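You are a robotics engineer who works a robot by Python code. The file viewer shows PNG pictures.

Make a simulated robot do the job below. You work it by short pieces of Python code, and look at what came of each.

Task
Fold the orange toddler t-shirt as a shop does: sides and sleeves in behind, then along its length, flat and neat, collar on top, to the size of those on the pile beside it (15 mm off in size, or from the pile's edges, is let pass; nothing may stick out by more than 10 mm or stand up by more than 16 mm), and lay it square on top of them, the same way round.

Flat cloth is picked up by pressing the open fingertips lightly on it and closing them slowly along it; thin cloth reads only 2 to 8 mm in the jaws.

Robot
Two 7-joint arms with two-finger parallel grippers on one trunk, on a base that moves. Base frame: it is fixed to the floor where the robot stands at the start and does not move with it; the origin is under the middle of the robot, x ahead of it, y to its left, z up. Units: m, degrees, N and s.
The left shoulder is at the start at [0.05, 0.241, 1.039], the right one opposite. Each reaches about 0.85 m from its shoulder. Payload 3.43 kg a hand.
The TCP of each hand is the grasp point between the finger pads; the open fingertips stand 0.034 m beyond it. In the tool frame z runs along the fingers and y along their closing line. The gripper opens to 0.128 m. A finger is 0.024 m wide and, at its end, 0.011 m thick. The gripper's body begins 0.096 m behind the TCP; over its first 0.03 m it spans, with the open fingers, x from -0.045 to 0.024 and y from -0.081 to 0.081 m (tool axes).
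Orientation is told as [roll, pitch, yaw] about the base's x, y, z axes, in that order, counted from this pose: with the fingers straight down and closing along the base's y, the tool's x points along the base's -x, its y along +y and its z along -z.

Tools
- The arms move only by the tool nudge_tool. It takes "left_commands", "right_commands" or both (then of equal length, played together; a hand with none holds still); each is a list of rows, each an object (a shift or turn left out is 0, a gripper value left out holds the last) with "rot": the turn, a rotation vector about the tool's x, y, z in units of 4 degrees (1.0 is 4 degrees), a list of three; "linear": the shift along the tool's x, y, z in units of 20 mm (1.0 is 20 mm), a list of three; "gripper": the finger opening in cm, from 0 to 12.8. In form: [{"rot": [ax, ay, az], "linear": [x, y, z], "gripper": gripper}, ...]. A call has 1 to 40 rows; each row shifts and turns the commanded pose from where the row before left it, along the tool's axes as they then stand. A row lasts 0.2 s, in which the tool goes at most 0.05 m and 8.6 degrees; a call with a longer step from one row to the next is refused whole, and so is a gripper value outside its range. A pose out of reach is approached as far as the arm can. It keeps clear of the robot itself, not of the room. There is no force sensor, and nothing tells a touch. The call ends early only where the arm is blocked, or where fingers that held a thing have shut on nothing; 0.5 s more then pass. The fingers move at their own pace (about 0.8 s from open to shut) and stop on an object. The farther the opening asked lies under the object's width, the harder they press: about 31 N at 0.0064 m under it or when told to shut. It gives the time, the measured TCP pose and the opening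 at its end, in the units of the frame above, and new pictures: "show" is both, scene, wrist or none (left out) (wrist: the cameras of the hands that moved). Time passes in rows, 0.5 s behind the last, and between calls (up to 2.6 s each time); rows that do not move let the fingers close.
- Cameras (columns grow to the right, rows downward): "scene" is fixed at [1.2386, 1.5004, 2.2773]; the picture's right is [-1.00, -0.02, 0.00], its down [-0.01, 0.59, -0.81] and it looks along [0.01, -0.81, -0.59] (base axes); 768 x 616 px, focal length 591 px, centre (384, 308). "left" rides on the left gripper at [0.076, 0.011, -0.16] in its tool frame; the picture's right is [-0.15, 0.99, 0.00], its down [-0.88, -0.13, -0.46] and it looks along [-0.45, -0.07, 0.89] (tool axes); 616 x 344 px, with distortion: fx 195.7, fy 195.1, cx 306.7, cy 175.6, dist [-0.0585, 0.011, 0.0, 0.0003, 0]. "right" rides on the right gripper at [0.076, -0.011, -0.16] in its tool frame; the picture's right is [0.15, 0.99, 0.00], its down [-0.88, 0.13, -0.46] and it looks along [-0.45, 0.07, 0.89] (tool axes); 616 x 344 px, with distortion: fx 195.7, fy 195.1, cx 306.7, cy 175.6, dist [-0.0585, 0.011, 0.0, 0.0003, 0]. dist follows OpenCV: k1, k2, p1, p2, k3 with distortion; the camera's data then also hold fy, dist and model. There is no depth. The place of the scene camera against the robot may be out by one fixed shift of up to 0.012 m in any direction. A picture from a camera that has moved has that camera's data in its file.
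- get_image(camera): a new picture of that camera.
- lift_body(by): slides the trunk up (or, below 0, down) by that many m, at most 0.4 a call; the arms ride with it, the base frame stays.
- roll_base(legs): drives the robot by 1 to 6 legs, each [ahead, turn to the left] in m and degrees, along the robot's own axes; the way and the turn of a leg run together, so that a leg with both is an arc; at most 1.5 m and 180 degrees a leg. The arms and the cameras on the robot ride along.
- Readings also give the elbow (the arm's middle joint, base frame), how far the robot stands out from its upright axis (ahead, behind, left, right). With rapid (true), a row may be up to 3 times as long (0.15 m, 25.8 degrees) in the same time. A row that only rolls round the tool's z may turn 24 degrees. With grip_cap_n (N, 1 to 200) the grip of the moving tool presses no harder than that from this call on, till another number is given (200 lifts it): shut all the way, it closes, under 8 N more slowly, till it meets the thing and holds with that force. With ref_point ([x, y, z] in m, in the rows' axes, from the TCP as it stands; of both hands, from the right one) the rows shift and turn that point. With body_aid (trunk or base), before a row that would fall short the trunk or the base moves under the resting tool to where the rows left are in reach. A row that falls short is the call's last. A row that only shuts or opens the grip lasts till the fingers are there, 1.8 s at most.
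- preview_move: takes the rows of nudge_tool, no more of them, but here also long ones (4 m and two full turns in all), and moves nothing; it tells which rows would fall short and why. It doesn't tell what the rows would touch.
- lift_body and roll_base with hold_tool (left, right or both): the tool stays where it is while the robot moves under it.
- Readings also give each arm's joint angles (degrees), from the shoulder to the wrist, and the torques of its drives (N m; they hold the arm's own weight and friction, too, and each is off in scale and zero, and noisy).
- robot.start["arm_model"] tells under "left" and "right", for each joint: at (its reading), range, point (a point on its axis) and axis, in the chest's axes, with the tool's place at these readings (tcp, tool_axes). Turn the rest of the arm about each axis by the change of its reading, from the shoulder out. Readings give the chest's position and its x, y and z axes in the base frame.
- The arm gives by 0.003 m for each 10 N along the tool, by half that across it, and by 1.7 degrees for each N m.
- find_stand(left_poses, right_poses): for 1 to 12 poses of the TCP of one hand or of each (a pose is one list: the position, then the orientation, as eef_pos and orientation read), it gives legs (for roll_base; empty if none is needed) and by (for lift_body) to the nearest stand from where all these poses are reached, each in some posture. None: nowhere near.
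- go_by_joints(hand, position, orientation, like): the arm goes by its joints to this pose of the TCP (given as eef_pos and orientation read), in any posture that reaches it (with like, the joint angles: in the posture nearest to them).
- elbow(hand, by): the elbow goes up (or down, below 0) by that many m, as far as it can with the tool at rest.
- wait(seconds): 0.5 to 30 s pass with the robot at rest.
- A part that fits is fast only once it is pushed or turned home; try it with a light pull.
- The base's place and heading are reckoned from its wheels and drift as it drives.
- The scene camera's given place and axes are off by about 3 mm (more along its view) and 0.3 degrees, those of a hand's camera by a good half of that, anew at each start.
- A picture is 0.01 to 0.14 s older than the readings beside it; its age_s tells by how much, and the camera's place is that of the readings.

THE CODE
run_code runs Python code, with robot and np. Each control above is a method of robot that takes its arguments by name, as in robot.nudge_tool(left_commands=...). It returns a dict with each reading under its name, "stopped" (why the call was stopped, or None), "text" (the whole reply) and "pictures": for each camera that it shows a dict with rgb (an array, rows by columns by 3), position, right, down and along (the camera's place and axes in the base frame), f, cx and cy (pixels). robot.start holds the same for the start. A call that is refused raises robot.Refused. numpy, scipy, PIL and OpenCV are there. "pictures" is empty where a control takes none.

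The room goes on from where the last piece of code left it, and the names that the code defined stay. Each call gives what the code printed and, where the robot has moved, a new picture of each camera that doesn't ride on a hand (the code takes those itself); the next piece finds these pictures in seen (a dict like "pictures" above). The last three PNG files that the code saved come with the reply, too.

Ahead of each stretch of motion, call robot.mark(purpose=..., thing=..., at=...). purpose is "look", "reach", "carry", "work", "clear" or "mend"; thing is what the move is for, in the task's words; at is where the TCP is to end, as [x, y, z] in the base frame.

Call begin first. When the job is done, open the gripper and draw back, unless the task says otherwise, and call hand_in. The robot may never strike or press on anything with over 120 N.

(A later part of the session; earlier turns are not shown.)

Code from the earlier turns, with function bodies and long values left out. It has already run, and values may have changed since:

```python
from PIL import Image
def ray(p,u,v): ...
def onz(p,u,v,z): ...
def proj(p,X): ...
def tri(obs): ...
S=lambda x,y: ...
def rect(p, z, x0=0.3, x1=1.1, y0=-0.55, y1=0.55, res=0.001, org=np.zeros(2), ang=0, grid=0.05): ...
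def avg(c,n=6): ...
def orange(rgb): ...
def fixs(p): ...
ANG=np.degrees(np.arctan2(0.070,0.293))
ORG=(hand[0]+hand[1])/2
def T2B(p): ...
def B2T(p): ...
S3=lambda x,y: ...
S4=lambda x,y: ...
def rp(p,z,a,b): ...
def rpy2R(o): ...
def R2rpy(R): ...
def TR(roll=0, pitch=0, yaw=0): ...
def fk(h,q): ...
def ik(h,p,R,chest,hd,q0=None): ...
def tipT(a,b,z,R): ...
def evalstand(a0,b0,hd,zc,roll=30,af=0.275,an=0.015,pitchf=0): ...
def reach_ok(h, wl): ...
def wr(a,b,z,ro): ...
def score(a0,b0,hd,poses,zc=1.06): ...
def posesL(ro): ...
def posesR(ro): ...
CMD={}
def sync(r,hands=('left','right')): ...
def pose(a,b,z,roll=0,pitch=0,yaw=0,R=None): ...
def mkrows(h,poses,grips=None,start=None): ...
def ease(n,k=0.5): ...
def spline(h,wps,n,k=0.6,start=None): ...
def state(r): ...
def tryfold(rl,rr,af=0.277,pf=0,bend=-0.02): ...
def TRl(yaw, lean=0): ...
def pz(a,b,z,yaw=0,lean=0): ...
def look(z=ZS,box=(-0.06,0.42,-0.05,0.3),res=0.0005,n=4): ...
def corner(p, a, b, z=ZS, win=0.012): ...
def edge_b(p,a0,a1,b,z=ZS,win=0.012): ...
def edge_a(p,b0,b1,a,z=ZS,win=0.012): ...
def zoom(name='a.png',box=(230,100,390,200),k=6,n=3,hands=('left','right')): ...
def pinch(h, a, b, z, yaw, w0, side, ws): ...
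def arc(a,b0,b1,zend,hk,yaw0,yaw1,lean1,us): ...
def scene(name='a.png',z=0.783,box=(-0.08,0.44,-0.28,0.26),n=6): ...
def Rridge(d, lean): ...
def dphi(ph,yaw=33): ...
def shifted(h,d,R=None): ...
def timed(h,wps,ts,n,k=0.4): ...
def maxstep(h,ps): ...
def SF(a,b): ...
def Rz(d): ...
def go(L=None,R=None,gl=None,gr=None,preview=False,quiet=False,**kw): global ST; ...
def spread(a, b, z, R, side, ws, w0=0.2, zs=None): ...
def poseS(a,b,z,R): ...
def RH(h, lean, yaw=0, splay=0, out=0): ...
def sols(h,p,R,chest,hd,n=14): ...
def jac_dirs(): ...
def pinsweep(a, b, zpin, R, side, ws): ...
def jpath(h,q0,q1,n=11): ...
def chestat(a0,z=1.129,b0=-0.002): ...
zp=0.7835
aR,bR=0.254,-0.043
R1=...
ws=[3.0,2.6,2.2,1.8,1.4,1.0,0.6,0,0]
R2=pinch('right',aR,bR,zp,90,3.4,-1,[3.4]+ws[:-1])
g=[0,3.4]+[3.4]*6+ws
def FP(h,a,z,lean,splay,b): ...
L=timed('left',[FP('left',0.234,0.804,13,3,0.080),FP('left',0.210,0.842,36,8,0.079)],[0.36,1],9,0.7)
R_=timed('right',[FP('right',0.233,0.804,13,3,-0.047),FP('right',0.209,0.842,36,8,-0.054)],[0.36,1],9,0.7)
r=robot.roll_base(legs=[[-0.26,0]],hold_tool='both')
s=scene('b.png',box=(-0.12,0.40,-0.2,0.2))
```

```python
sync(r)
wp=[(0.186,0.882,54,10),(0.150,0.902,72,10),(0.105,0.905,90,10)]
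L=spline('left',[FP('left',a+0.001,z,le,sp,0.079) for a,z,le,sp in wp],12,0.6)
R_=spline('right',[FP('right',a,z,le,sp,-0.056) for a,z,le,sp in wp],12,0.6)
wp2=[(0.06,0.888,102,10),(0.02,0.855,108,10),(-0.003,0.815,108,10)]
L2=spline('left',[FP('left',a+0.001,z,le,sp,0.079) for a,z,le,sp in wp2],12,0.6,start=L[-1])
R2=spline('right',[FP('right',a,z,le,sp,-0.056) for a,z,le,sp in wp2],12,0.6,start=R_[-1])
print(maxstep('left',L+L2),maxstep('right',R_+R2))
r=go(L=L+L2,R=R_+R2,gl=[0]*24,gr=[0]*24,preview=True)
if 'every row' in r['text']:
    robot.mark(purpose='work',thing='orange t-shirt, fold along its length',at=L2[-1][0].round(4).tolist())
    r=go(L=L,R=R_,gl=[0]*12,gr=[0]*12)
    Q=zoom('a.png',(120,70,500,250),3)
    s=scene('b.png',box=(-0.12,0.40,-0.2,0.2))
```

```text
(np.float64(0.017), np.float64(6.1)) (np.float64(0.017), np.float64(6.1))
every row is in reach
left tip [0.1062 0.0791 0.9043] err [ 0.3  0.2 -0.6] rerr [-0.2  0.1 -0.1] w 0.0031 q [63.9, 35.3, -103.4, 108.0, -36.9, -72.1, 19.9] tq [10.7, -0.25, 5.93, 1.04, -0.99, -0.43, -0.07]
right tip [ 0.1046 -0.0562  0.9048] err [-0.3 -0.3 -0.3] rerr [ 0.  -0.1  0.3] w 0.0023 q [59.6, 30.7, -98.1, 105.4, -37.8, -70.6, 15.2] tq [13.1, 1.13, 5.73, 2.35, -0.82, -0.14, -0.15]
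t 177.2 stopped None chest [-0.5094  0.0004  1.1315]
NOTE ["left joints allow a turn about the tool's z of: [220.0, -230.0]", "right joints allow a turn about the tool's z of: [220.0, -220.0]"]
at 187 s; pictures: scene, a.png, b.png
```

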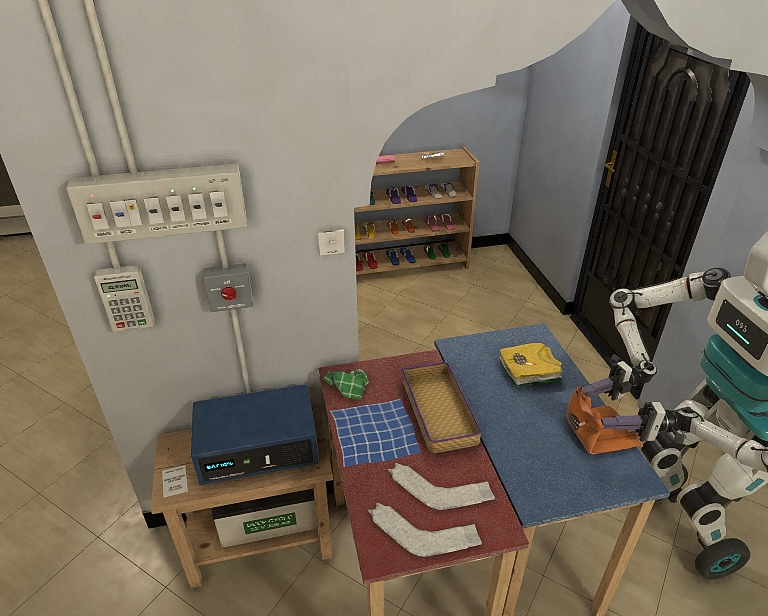

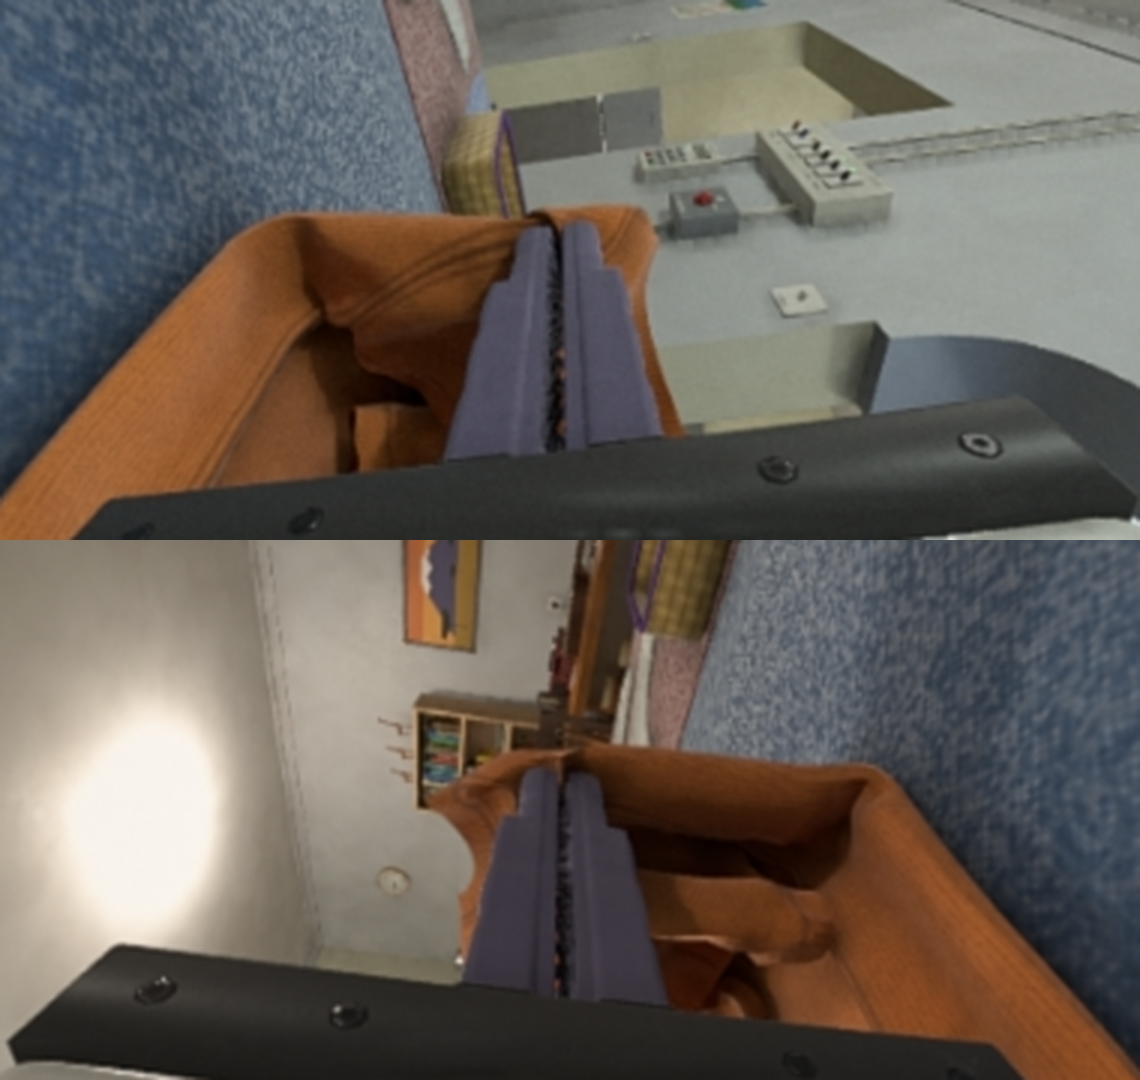

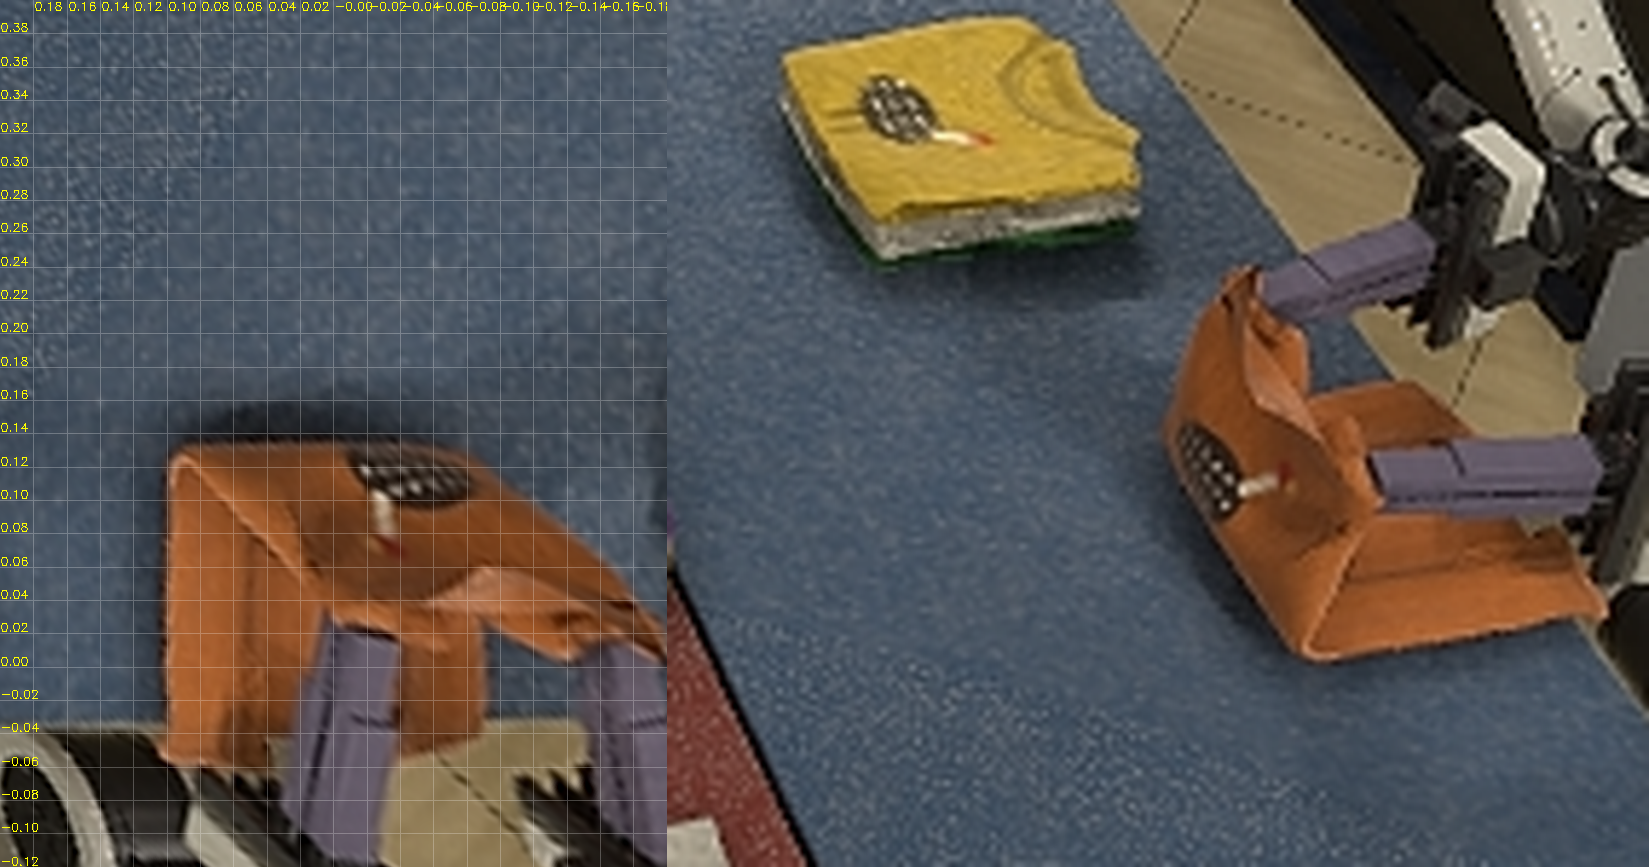

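```python
s=fixs(avg('scene',12))
Image.fromarray(s['rgb']).crop((555,375,655,465)).resize((1200,1080),Image.LANCZOS).save('a.png')
Q=zoom('b.png',(260,110,380,220),6,6)
```

```text
at 203 s; pictures: a.png, b.png
```

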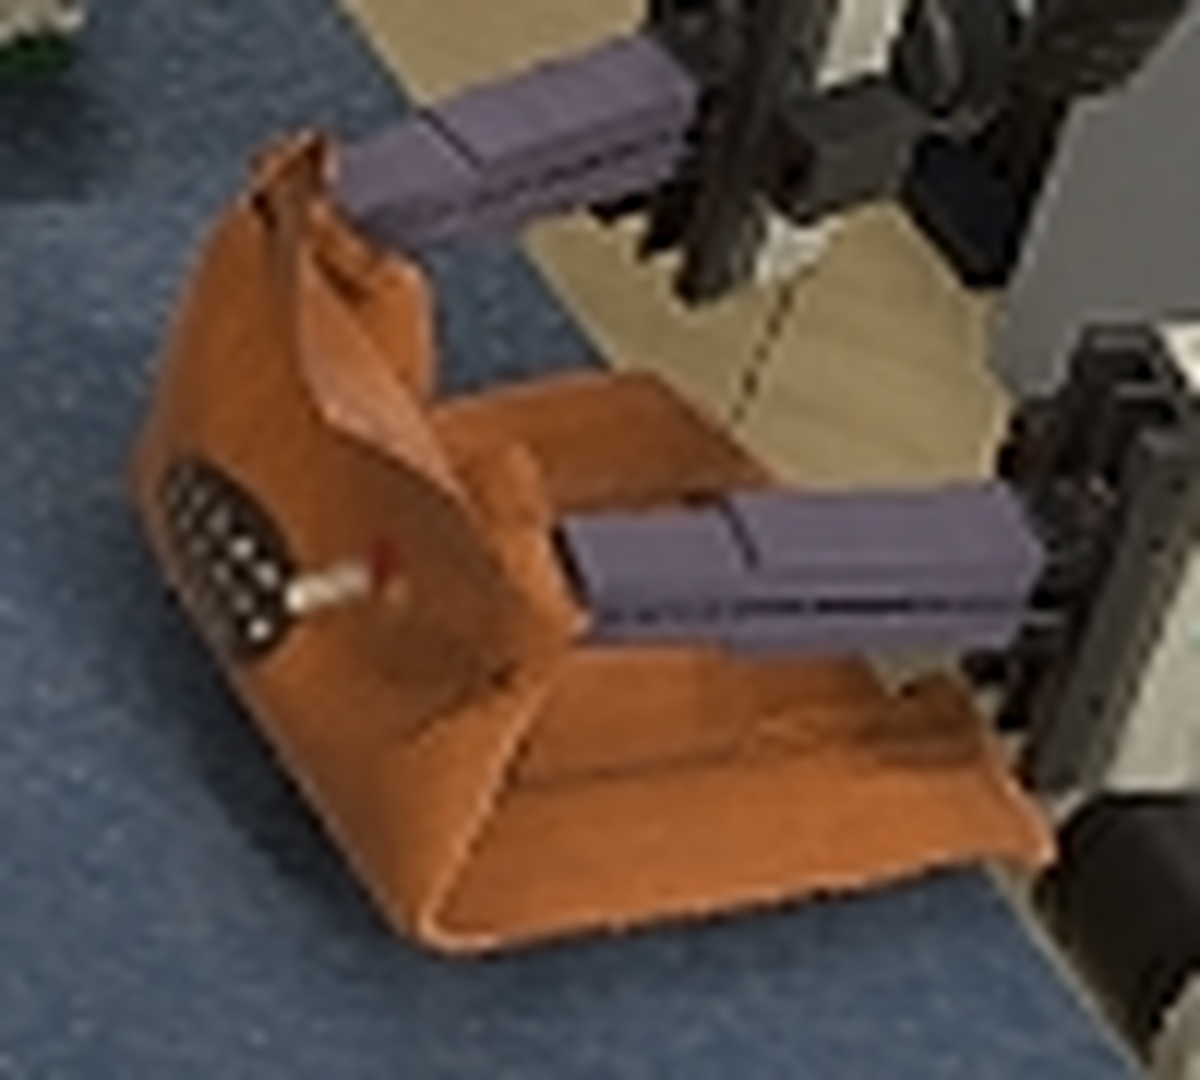

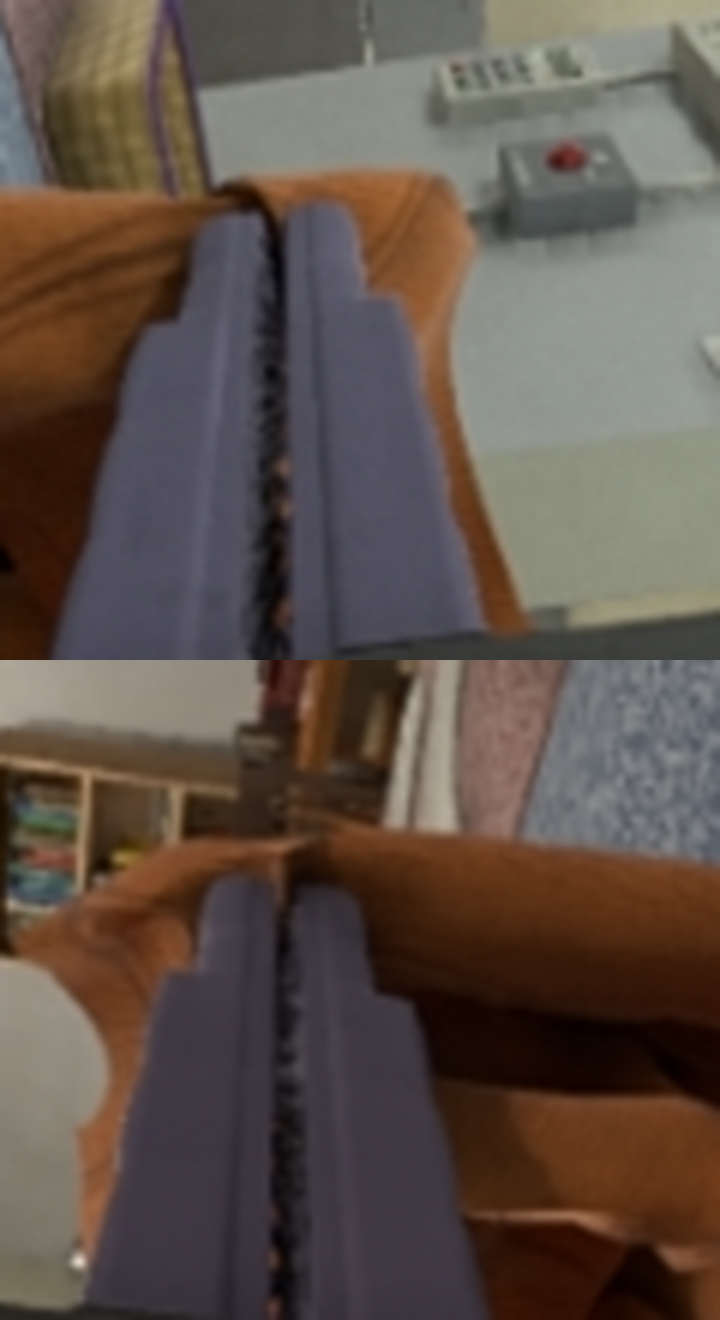

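```python
def corner(P,sgn):
    p,R=P;out=[]
    for x in(-0.045,0.024):
        for y in(-0.081,0.081):
            for z in(-0.096,-0.126): out.append(B2T(p+R@np.array([x,y,z])))
    out=np.array(out);o=out[out[:,2]<out[:,2].mean()]
    return o[np.argmax(o[:,0])].round(3),o[:,2].min().round(3)
wp=[(0.070,0.899,90,10),(0.040,0.884,91,10),(0.016,0.860,98,10),(0.002,0.836,106,10)]
L=spline('left',[FP('left',a+0.001,z,le,sp,0.079) for a,z,le,sp in wp],12,0.6)
R_=spline('right',[FP('right',a,z,le,sp,-0.056) for a,z,le,sp in wp],12,0.6)
for P in L: print(corner(P,1))
r=go(L=L,R=R_,gl=[0]*12,gr=[0]*12,preview=True)
if 'every row' in r['text']:
    r=go(L=L,R=R_,gl=[0]*12,gr=[0]*12)
    Q=zoom('a.png',(160,70,460,250),4)
    s=scene('b.png',box=(-0.14,0.24,-0.14,0.16))
    Image.fromarray(s['rgb']).crop((570,385,670,475)).resize((1200,1080),Image.LANCZOS).save('c.png')
```

```text
(array([-0.027,  0.125,  0.823]), np.float64(0.823))
(array([-0.04 ,  0.125,  0.821]), np.float64(0.821))
(array([-0.055,  0.125,  0.817]), np.float64(0.817))
(array([-0.071,  0.125,  0.809]), np.float64(0.809))
(array([-0.083,  0.125,  0.798]), np.float64(0.797))
(array([-0.089,  0.124,  0.784]), np.float64(0.782))
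(array([-0.093,  0.124,  0.771]), np.float64(0.768))
(array([-0.095,  0.123,  0.758]), np.float64(0.753))
(array([-0.095,  0.122,  0.746]), np.float64(0.74))
(array([-0.095,  0.121,  0.736]), np.float64(0.729))
(array([-0.095,  0.121,  0.728]), np.float64(0.72))
(array([-0.094,  0.12 ,  0.722]), np.float64(0.714))
every row is in reach
left tip [0.0025 0.079  0.836 ] err [-0.5  0.1  0.2] rerr [-0.   0.3 -0. ] w 0.0029 q [47.1, 28.7, -114.1, 96.3, -68.2, -92.1, 32.6] tq [8.37, 0.24, 4.04, 1.59, -0.99, -0.62, -0.02]
right tip [ 0.0021 -0.0563  0.8354] err [ 0.1 -0.3 -0.5] rerr [-0.1  0.2 -0. ] w 0.0023 q [43.1, 25.2, -108.5, 93.5, -70.6, -88.0, 29.9] tq [10.32, -0.03, 4.21, 3.43, -0.71, -0.34, -0.17]
t 206.1 stopped None chest [-0.5094  0.0004  1.1318]
NOTE ["left joints allow a turn about the tool's z of: [220.0, -140.0]", "right joints allow a turn about the tool's z of: [140.0, -220.0]"]
at 207 s; pictures: scene, a.png, b.png, c.png
```

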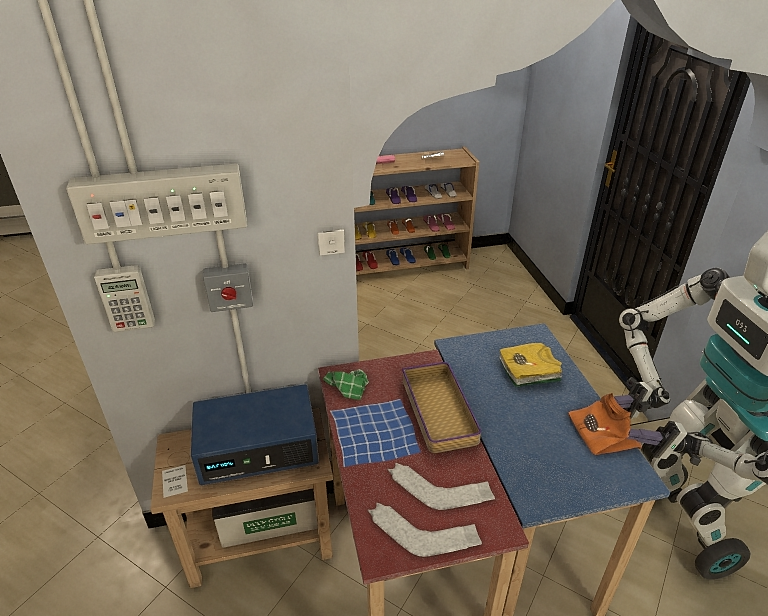

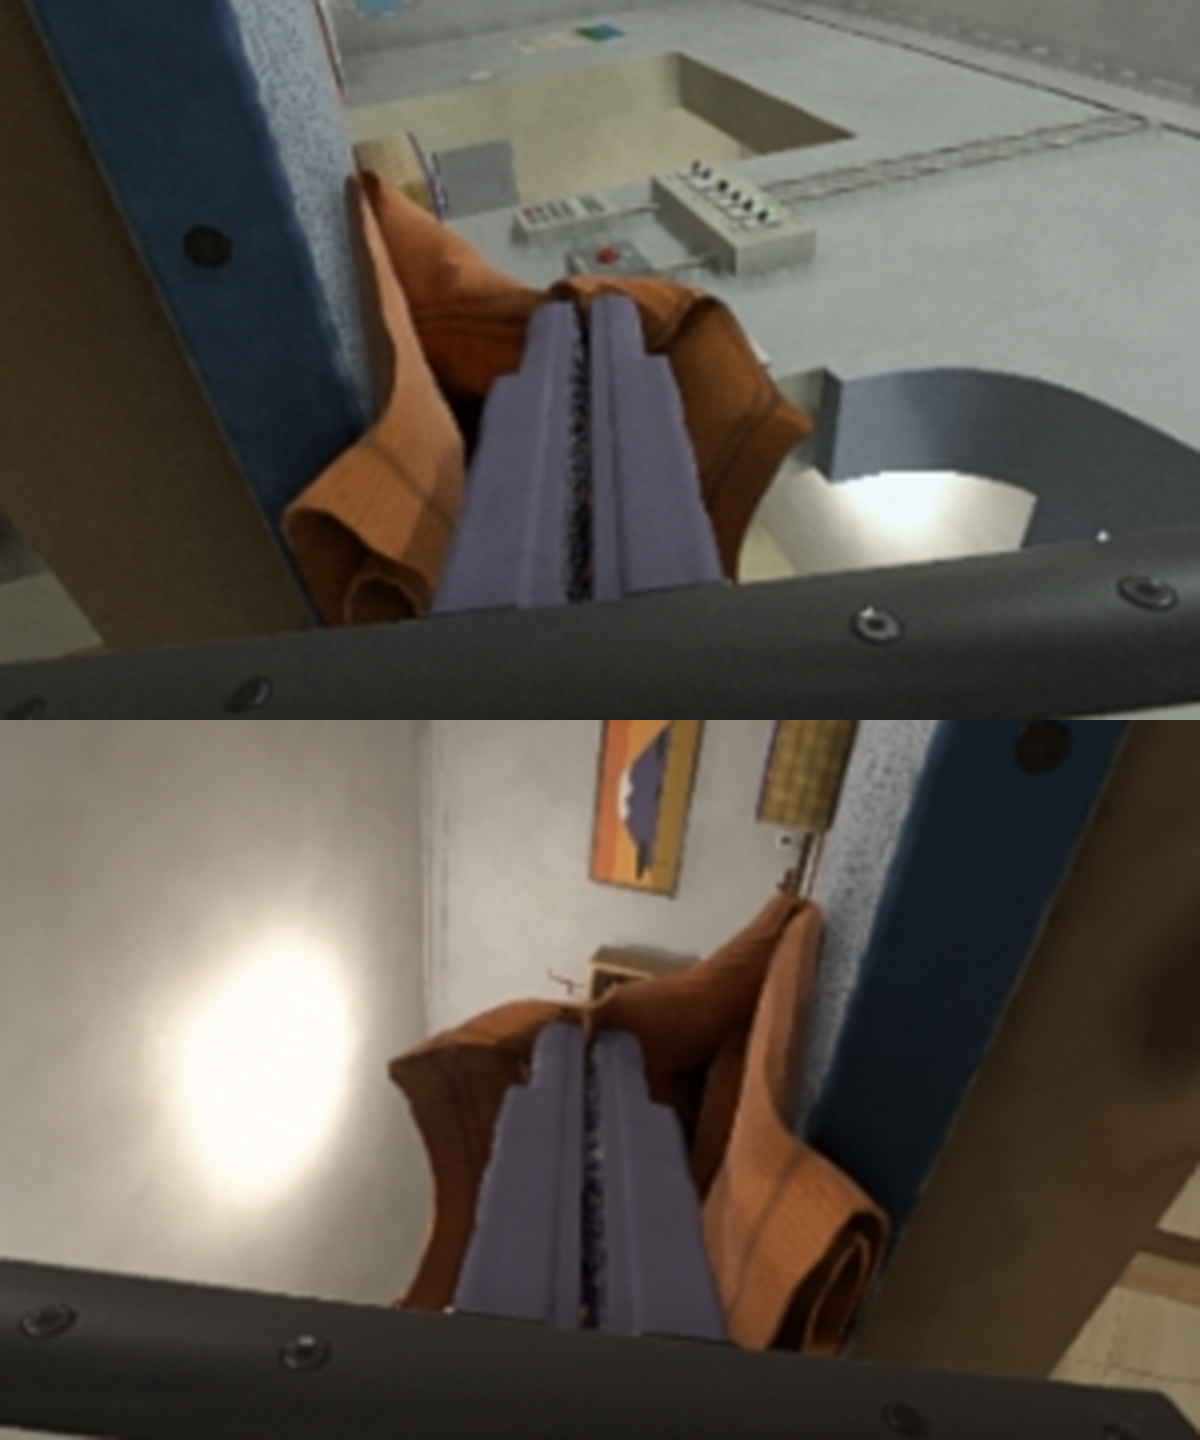

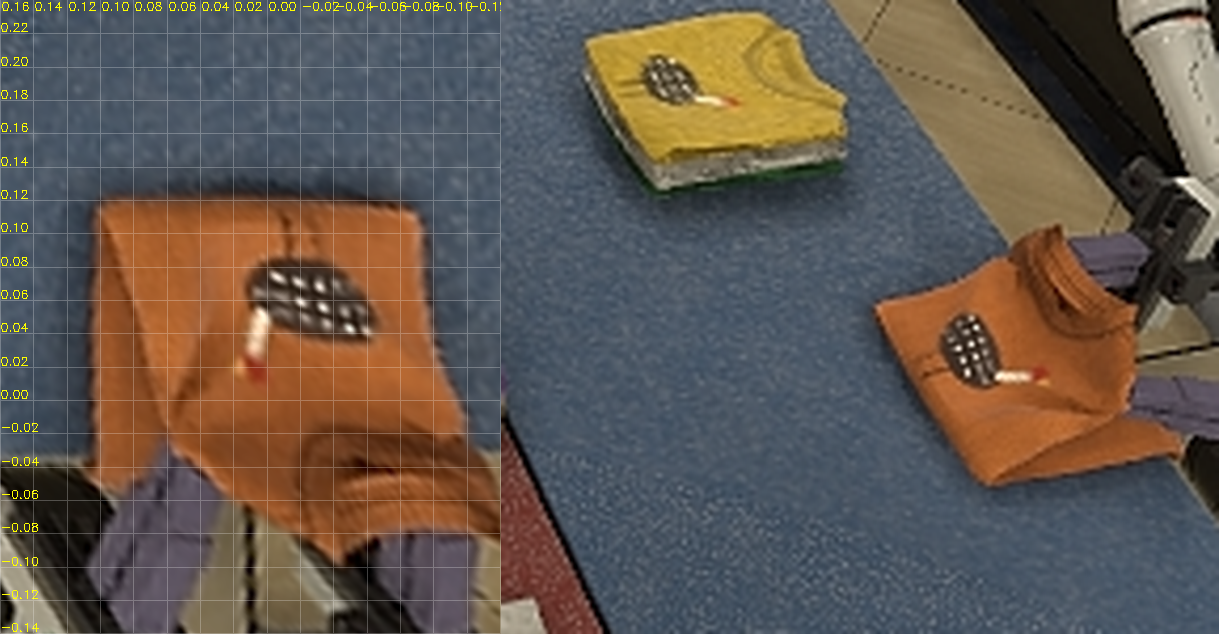

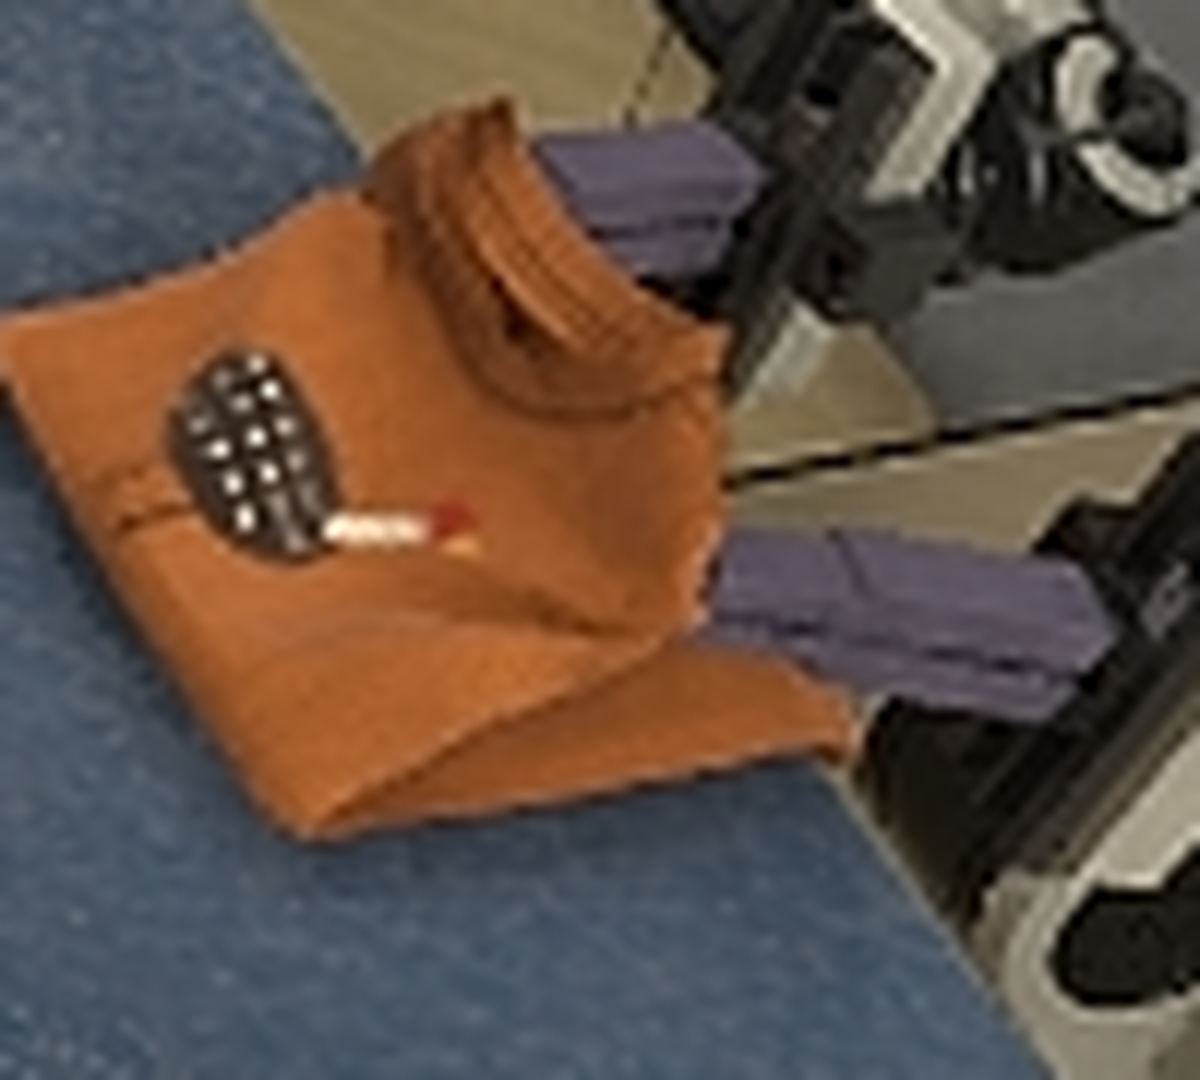

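```python
L=spline('left',[FP('left',-0.005,0.824,101,10,0.079)],4,0.8)
R_=spline('right',[FP('right',-0.006,0.824,101,10,-0.056)],4,0.8)
L+= [L[-1]]*2;R_+=[R_[-1]]*2
g=[0,0,0,1.4,1.4,1.4]
L2=spline('left',[FP('left',-0.045,0.821,97,10,0.081),FP('left',-0.085,0.815,94,10,0.080),FP('left',-0.118,0.800,92,10,0.076)],13,0.6,start=L[-1])
R2=spline('right',[FP('right',-0.046,0.821,97,10,-0.058),FP('right',-0.086,0.815,94,10,-0.057),FP('right',-0.118,0.800,92,10,-0.053)],13,0.6,start=R_[-1])
g2=[1.4]*10+[3,5,6.5]
r=go(L=L+L2,R=R_+R2,gl=g+g2,gr=g+g2,preview=True)
if 'every row' in r['text']:
    r=go(L=L,R=R_,gl=g,gr=g)
    robot.mark(purpose='clear',thing='orange t-shirt',at=L2[-1][0].round(4).tolist())
    r=go(L=L2,R=R2,gl=g2,gr=g2)
    Q=zoom('a.png',(160,70,460,250),4)
    s=scene('b.png',box=(-0.14,0.24,-0.14,0.16))
    Image.fromarray(s['rgb']).crop((570,385,670,475)).resize((1200,1080),Image.LANCZOS).save('c.png')
```

```text
left hand would fall short: row 17, 18, 19 (row 17: the arm would meet the robot's body; short by 0.006 m and 0.0 degrees; no clear posture reaches the last pose from here; it does with the base -0.1 m ahead and 0.0 to the left; it does with the tool turned by [1.0, -11.0, -11.0] degrees about the base axes; with body_aid the robot looks for a place from which the rows are in reach)
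right hand would fall short: row 17, 18, 19 (row 17: the arm would meet the robot's body; short by 0.003 m and 0.0 degrees; no clear posture reaches the last pose from here; it does with the base -0.1 m ahead and 0.0 to the left; it does with the tool turned by [-5.0, 10.0, 11.0] degrees about the base axes; with body_aid the robot looks for a place from which the rows are in reach)
at 207 s; pictures: scene
```

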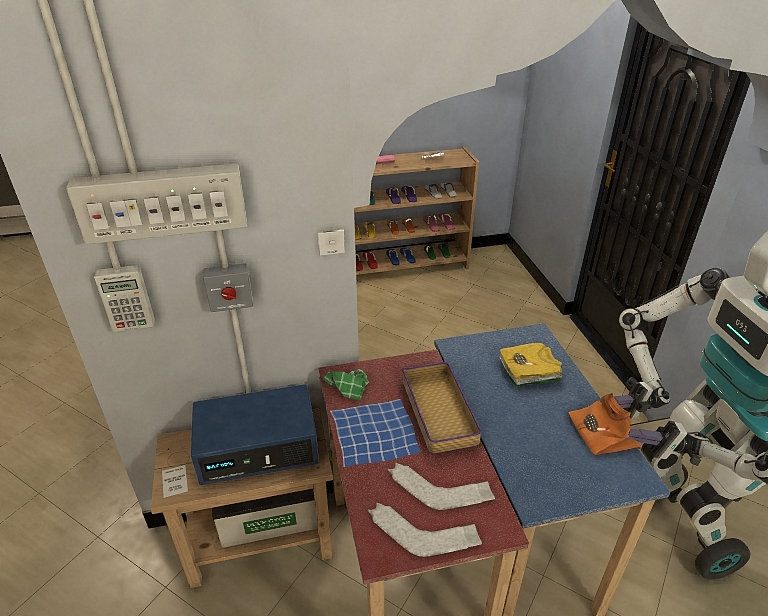

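```python
for sp in (16,22,28):
    L2=spline('left',[FP('left',-0.045,0.821,97,11,0.081),FP('left',-0.082,0.815,94,(11+sp)/2,0.082),FP('left',-0.108,0.802,91,sp,0.082)],13,0.6,start=L[-1])
    R2=spline('right',[FP('right',-0.046,0.821,97,11,-0.058),FP('right',-0.083,0.815,94,(11+sp)/2,-0.059),FP('right',-0.108,0.802,91,sp,-0.059)],13,0.6,start=R_[-1])
    L3=spline('left',[FP('left',-0.10,0.78,90,sp,0.076),FP('left',-0.051,0.775,90,10,0.070)],10,0.6,start=L2[-1])
    R3=spline('right',[FP('right',-0.10,0.78,90,sp,-0.053),FP('right',-0.051,0.775,90,10,-0.047)],10,0.6,start=R2[-1])
    print(sp);r=go(L=L+L2+L3,R=R_+R2+R3,gl=g+g2+[6.5]*10,gr=g+g2+[6.5]*10,preview=True)
```

```text
16
every row is in reach
22
every row is in reach
28
every row is in reach
at 207 s; pictures: scene
```

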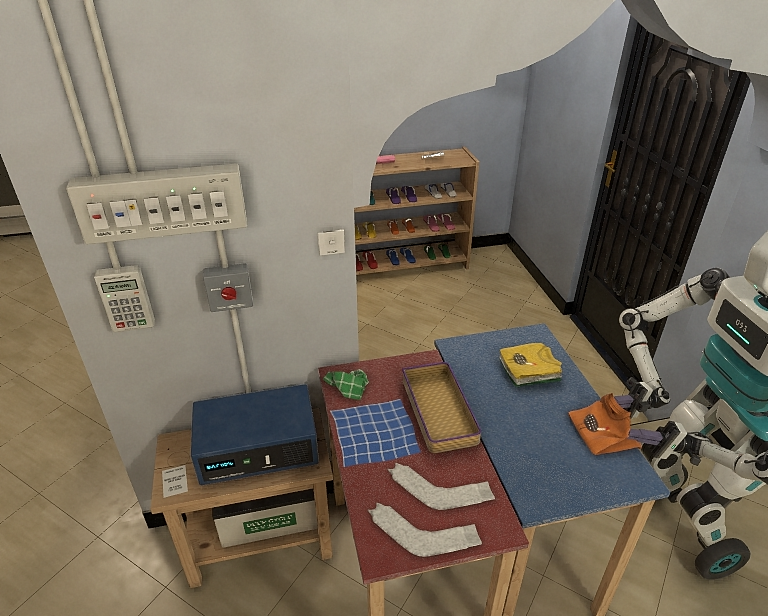

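```python
sp=18
L2=spline('left',[FP('left',-0.045,0.821,97,11,0.081),FP('left',-0.082,0.815,94,(11+sp)/2,0.082),FP('left',-0.108,0.804,91,sp,0.082)],13,0.6,start=L[-1])
R2=spline('right',[FP('right',-0.046,0.821,97,11,-0.058),FP('right',-0.083,0.815,94,(11+sp)/2,-0.059),FP('right',-0.108,0.804,91,sp,-0.059)],13,0.6,start=R_[-1])
g2=[1.4]*11+[3.5,6.5]
robot.mark(purpose='work',thing='orange t-shirt, fold along its length',at=L[-1][0].round(4).tolist())
r=go(L=L,R=R_,gl=g,gr=g)
if r['stopped'] is None:
    robot.mark(purpose='clear',thing='orange t-shirt',at=L2[-1][0].round(4).tolist())
    r=go(L=L2,R=R2,gl=g2,gr=g2)
Q=zoom('a.png',(160,70,460,250),4)
s=scene('b.png',box=(-0.14,0.24,-0.14,0.16))
Image.fromarray(s['rgb']).crop((570,385,670,475)).resize((1200,1080),Image.LANCZOS).save('c.png')
```

```text
left tip [-0.0043  0.0791  0.8239] err [ 0.7  0.2 -0.1] rerr [ 0.2  0.  -0.1] w 0.0138 q [46.8, 30.1, -113.9, 100.1, -65.1, -90.4, 30.1] tq [8.1, -0.49, 4.02, 1.72, -0.95, -0.52, 0.0]
right tip [-0.0062 -0.056   0.8237] err [-0.2 -0.  -0.2] rerr [-0.   0.1  0.1] w 0.0143 q [43.5, 26.5, -109.5, 97.8, -66.4, -87.4, 27.3] tq [10.48, -0.15, 4.16, 3.26, -0.76, -0.36, -0.19]
t 208.5 stopped None chest [-0.5094  0.0004  1.1311]
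NOTE ["left joints allow a turn about the tool's z of: [220.0, -140.0]", "right joints allow a turn about the tool's z of: [150.0, -220.0]"]
left tip [-0.1073  0.0821  0.8036] err [ 0.7  0.2 -0.4] rerr [ 0.   0.  -0.1] w 0.0647 q [43.9, 38.6, -123.4, 116.9, -69.3, -90.7, 24.7] tq [5.27, 1.16, 2.8, 2.68, -1.05, -0.54, -0.03]
right tip [-0.1078 -0.0588  0.8033] err [ 0.2  0.2 -0.8] rerr [ 0.1 -0.  -0. ] w 0.065 q [39.6, 35.5, -117.4, 115.1, -69.6, -87.2, 21.2] tq [7.28, 1.01, 3.07, 4.34, -0.8, -0.24, -0.15]
t 211.8 stopped None chest [-0.5094  0.0004  1.1314]
NOTE ["left joints allow a turn about the tool's z of: [200.0, -150.0]", "right joints allow a turn about the tool's z of: [150.0, -200.0]"]
at 212 s; pictures: scene, a.png, b.png, c.png
```

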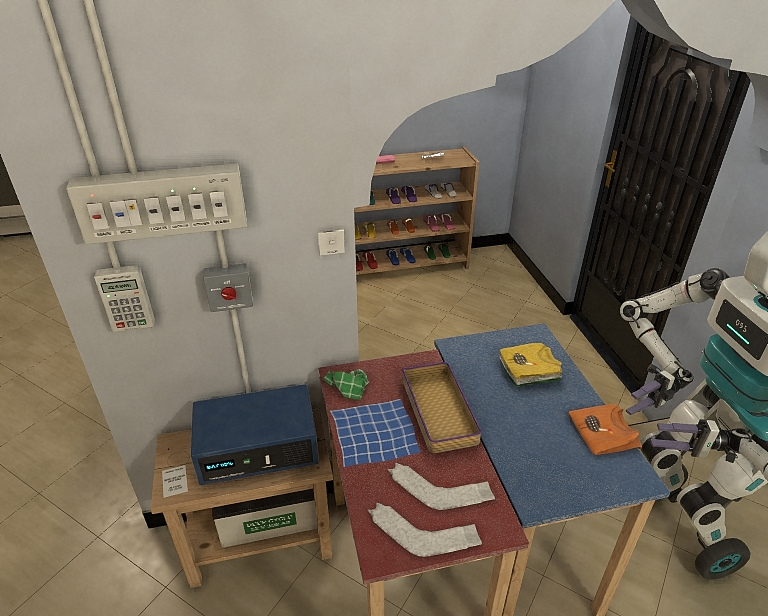

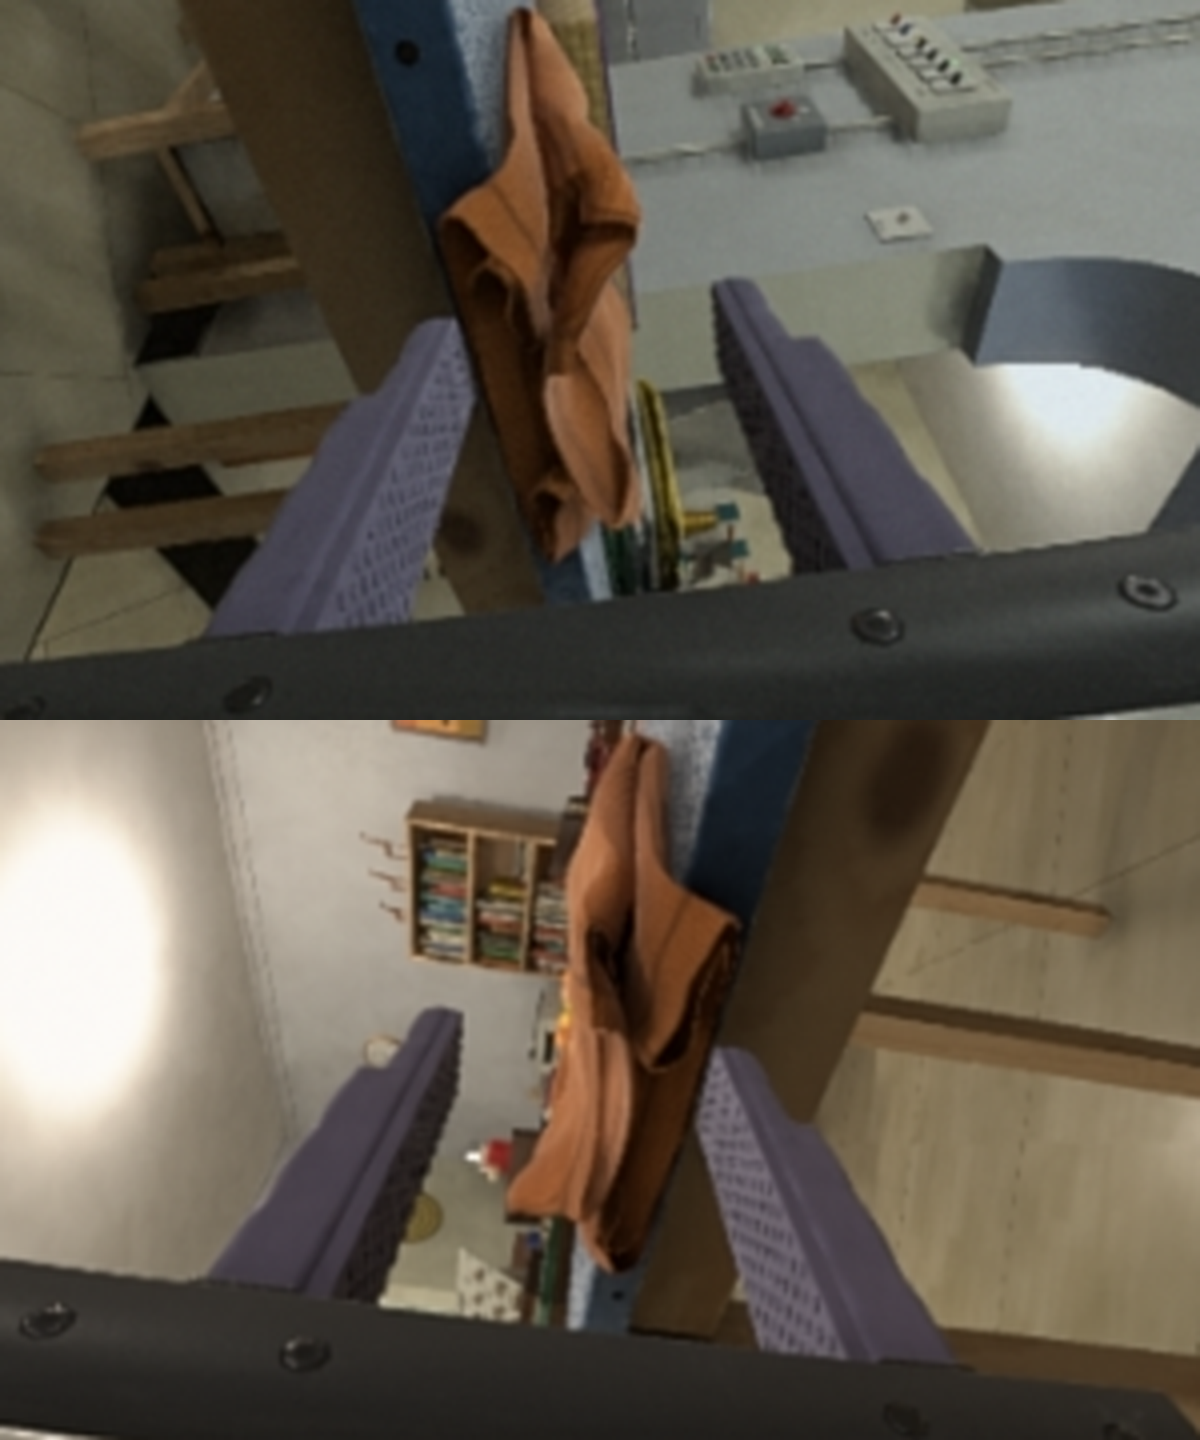

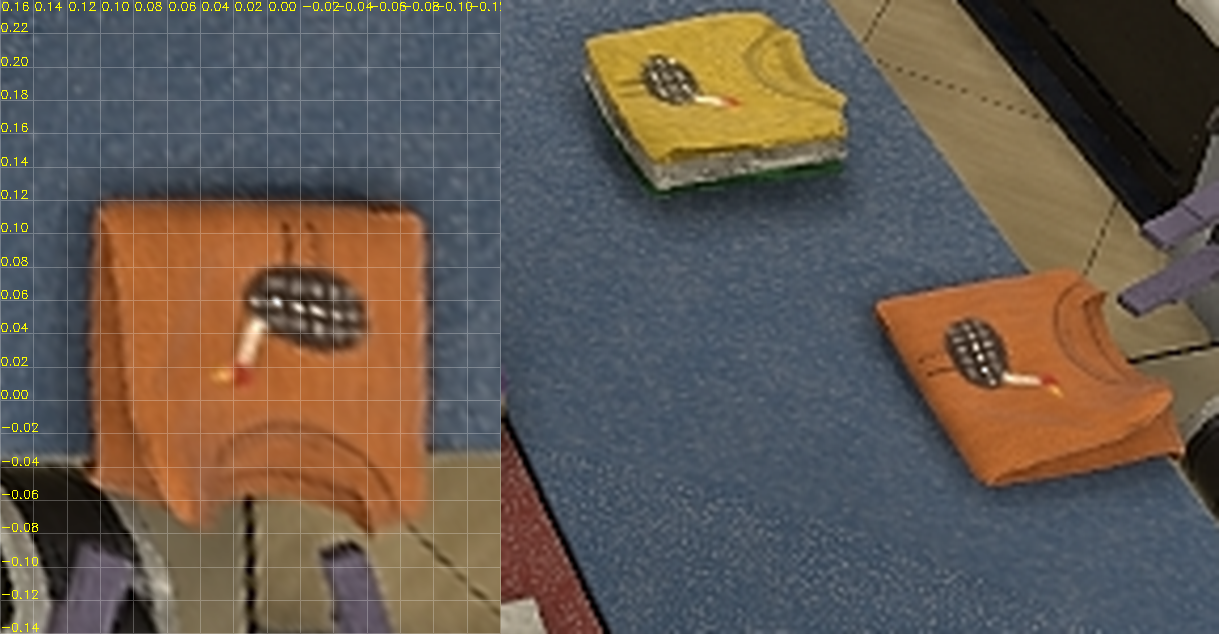

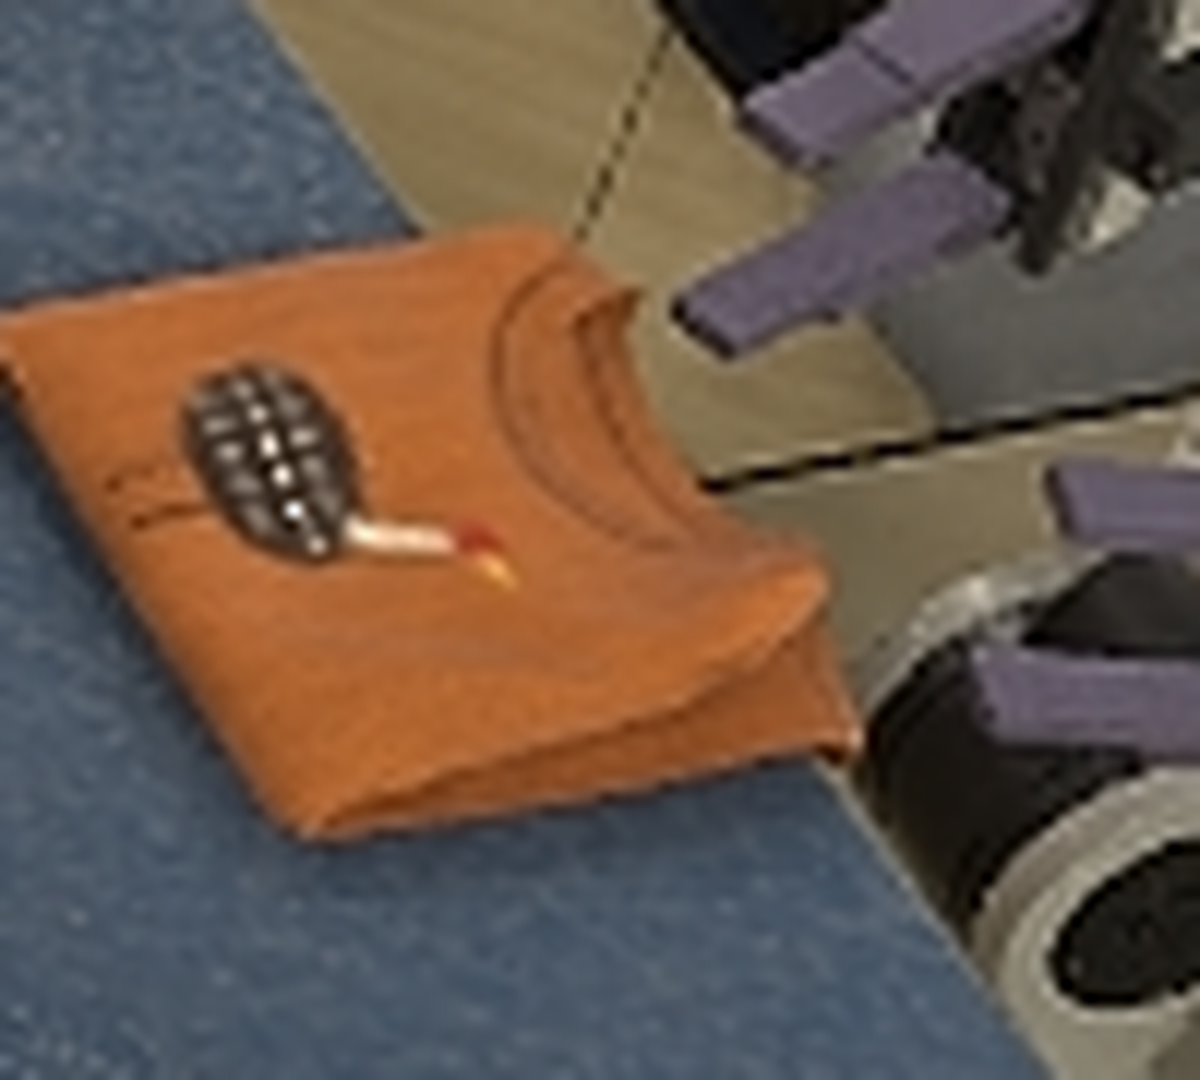

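```python
QL,QR=Q['left'],Q['right']
def hl(x,y): return (QL,160+x/4-0.5,70+y/4-0.5)
def hr(x,y): return (QR,160+x/4-0.5,70+(y-720)/4-0.5)
def sc(x,y): return (s,570+x/12-0.5,385+y/12-0.5)
F={'Lshoulder':[hl(638,225),hr(510,1210)],'Lhem':[hl(443,218),hr(615,1272)],'Rhem':[hl(555,558),hr(740,922)],
'Rtip':[hl(615,525),hr(612,1030)],'Ltip':[hl(548,375),hr(590,1235)],
'Lfold':[hl(525,10),sc(305,838)],'Rfold':[hr(640,738),sc(0,322)],'Lsh_s':[hl(638,225),sc(828,578)],'Lhem_s':[hl(443,218),sc(862,745)],'Rtip_s':[hr(612,1030),sc(637,293)]}
for k,o in F.items():
    X,e=tri(o);print(k,B2T(X).round(4),e)
# upright views
ims=[]
for c,rot in(('left',1),('right',-1)):
    p=avg(c,6);Q[c]=p
    im=np.rot90(p['rgb'][55:225,240:360],rot)
    ims.append(np.array(Image.fromarray(im).resize((170*8,120*8),Image.LANCZOS)))
Image.fromarray(ims[0]).save('a.png');Image.fromarray(ims[1]).save('b.png')
Image.fromarray(np.hstack([rect(s,0.803,-0.12,0.16,-0.12,0.14,0.0004,ORG,ANG,0.02),rect(s,0.831,0.0,0.28,-0.455,-0.195,0.0004,ORG,ANG,0.02)])).save('c.png')
```

```text
Lshoulder [-0.045   0.0785  0.8238] [0.0001, 0.0001]
Lhem [-0.057   0.0987  0.7693] [0.0037, 0.0037]
Rhem [-0.0565 -0.0813  0.7666] [0.0028, 0.0028]
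Rtip [-0.0696 -0.045   0.798 ] [0.0022, 0.0022]
Ltip [-0.0772  0.0483  0.789 ] [0.0008, 0.0008]
Lfold [0.1173 0.1037 0.79  ] [0.0027, 0.0027]
Rfold [ 0.1149 -0.0772  0.7965] [0.0018, 0.0018]
Lsh_s [-0.0442  0.0787  0.8232] [0.0009, 0.0009]
Lhem_s [-0.0586  0.097   0.7676] [0.0027, 0.0027]
Rtip_s [-0.0709 -0.0485  0.7965] [0.0021, 0.0021]
at 212 s; pictures: a.png, b.png, c.png
```

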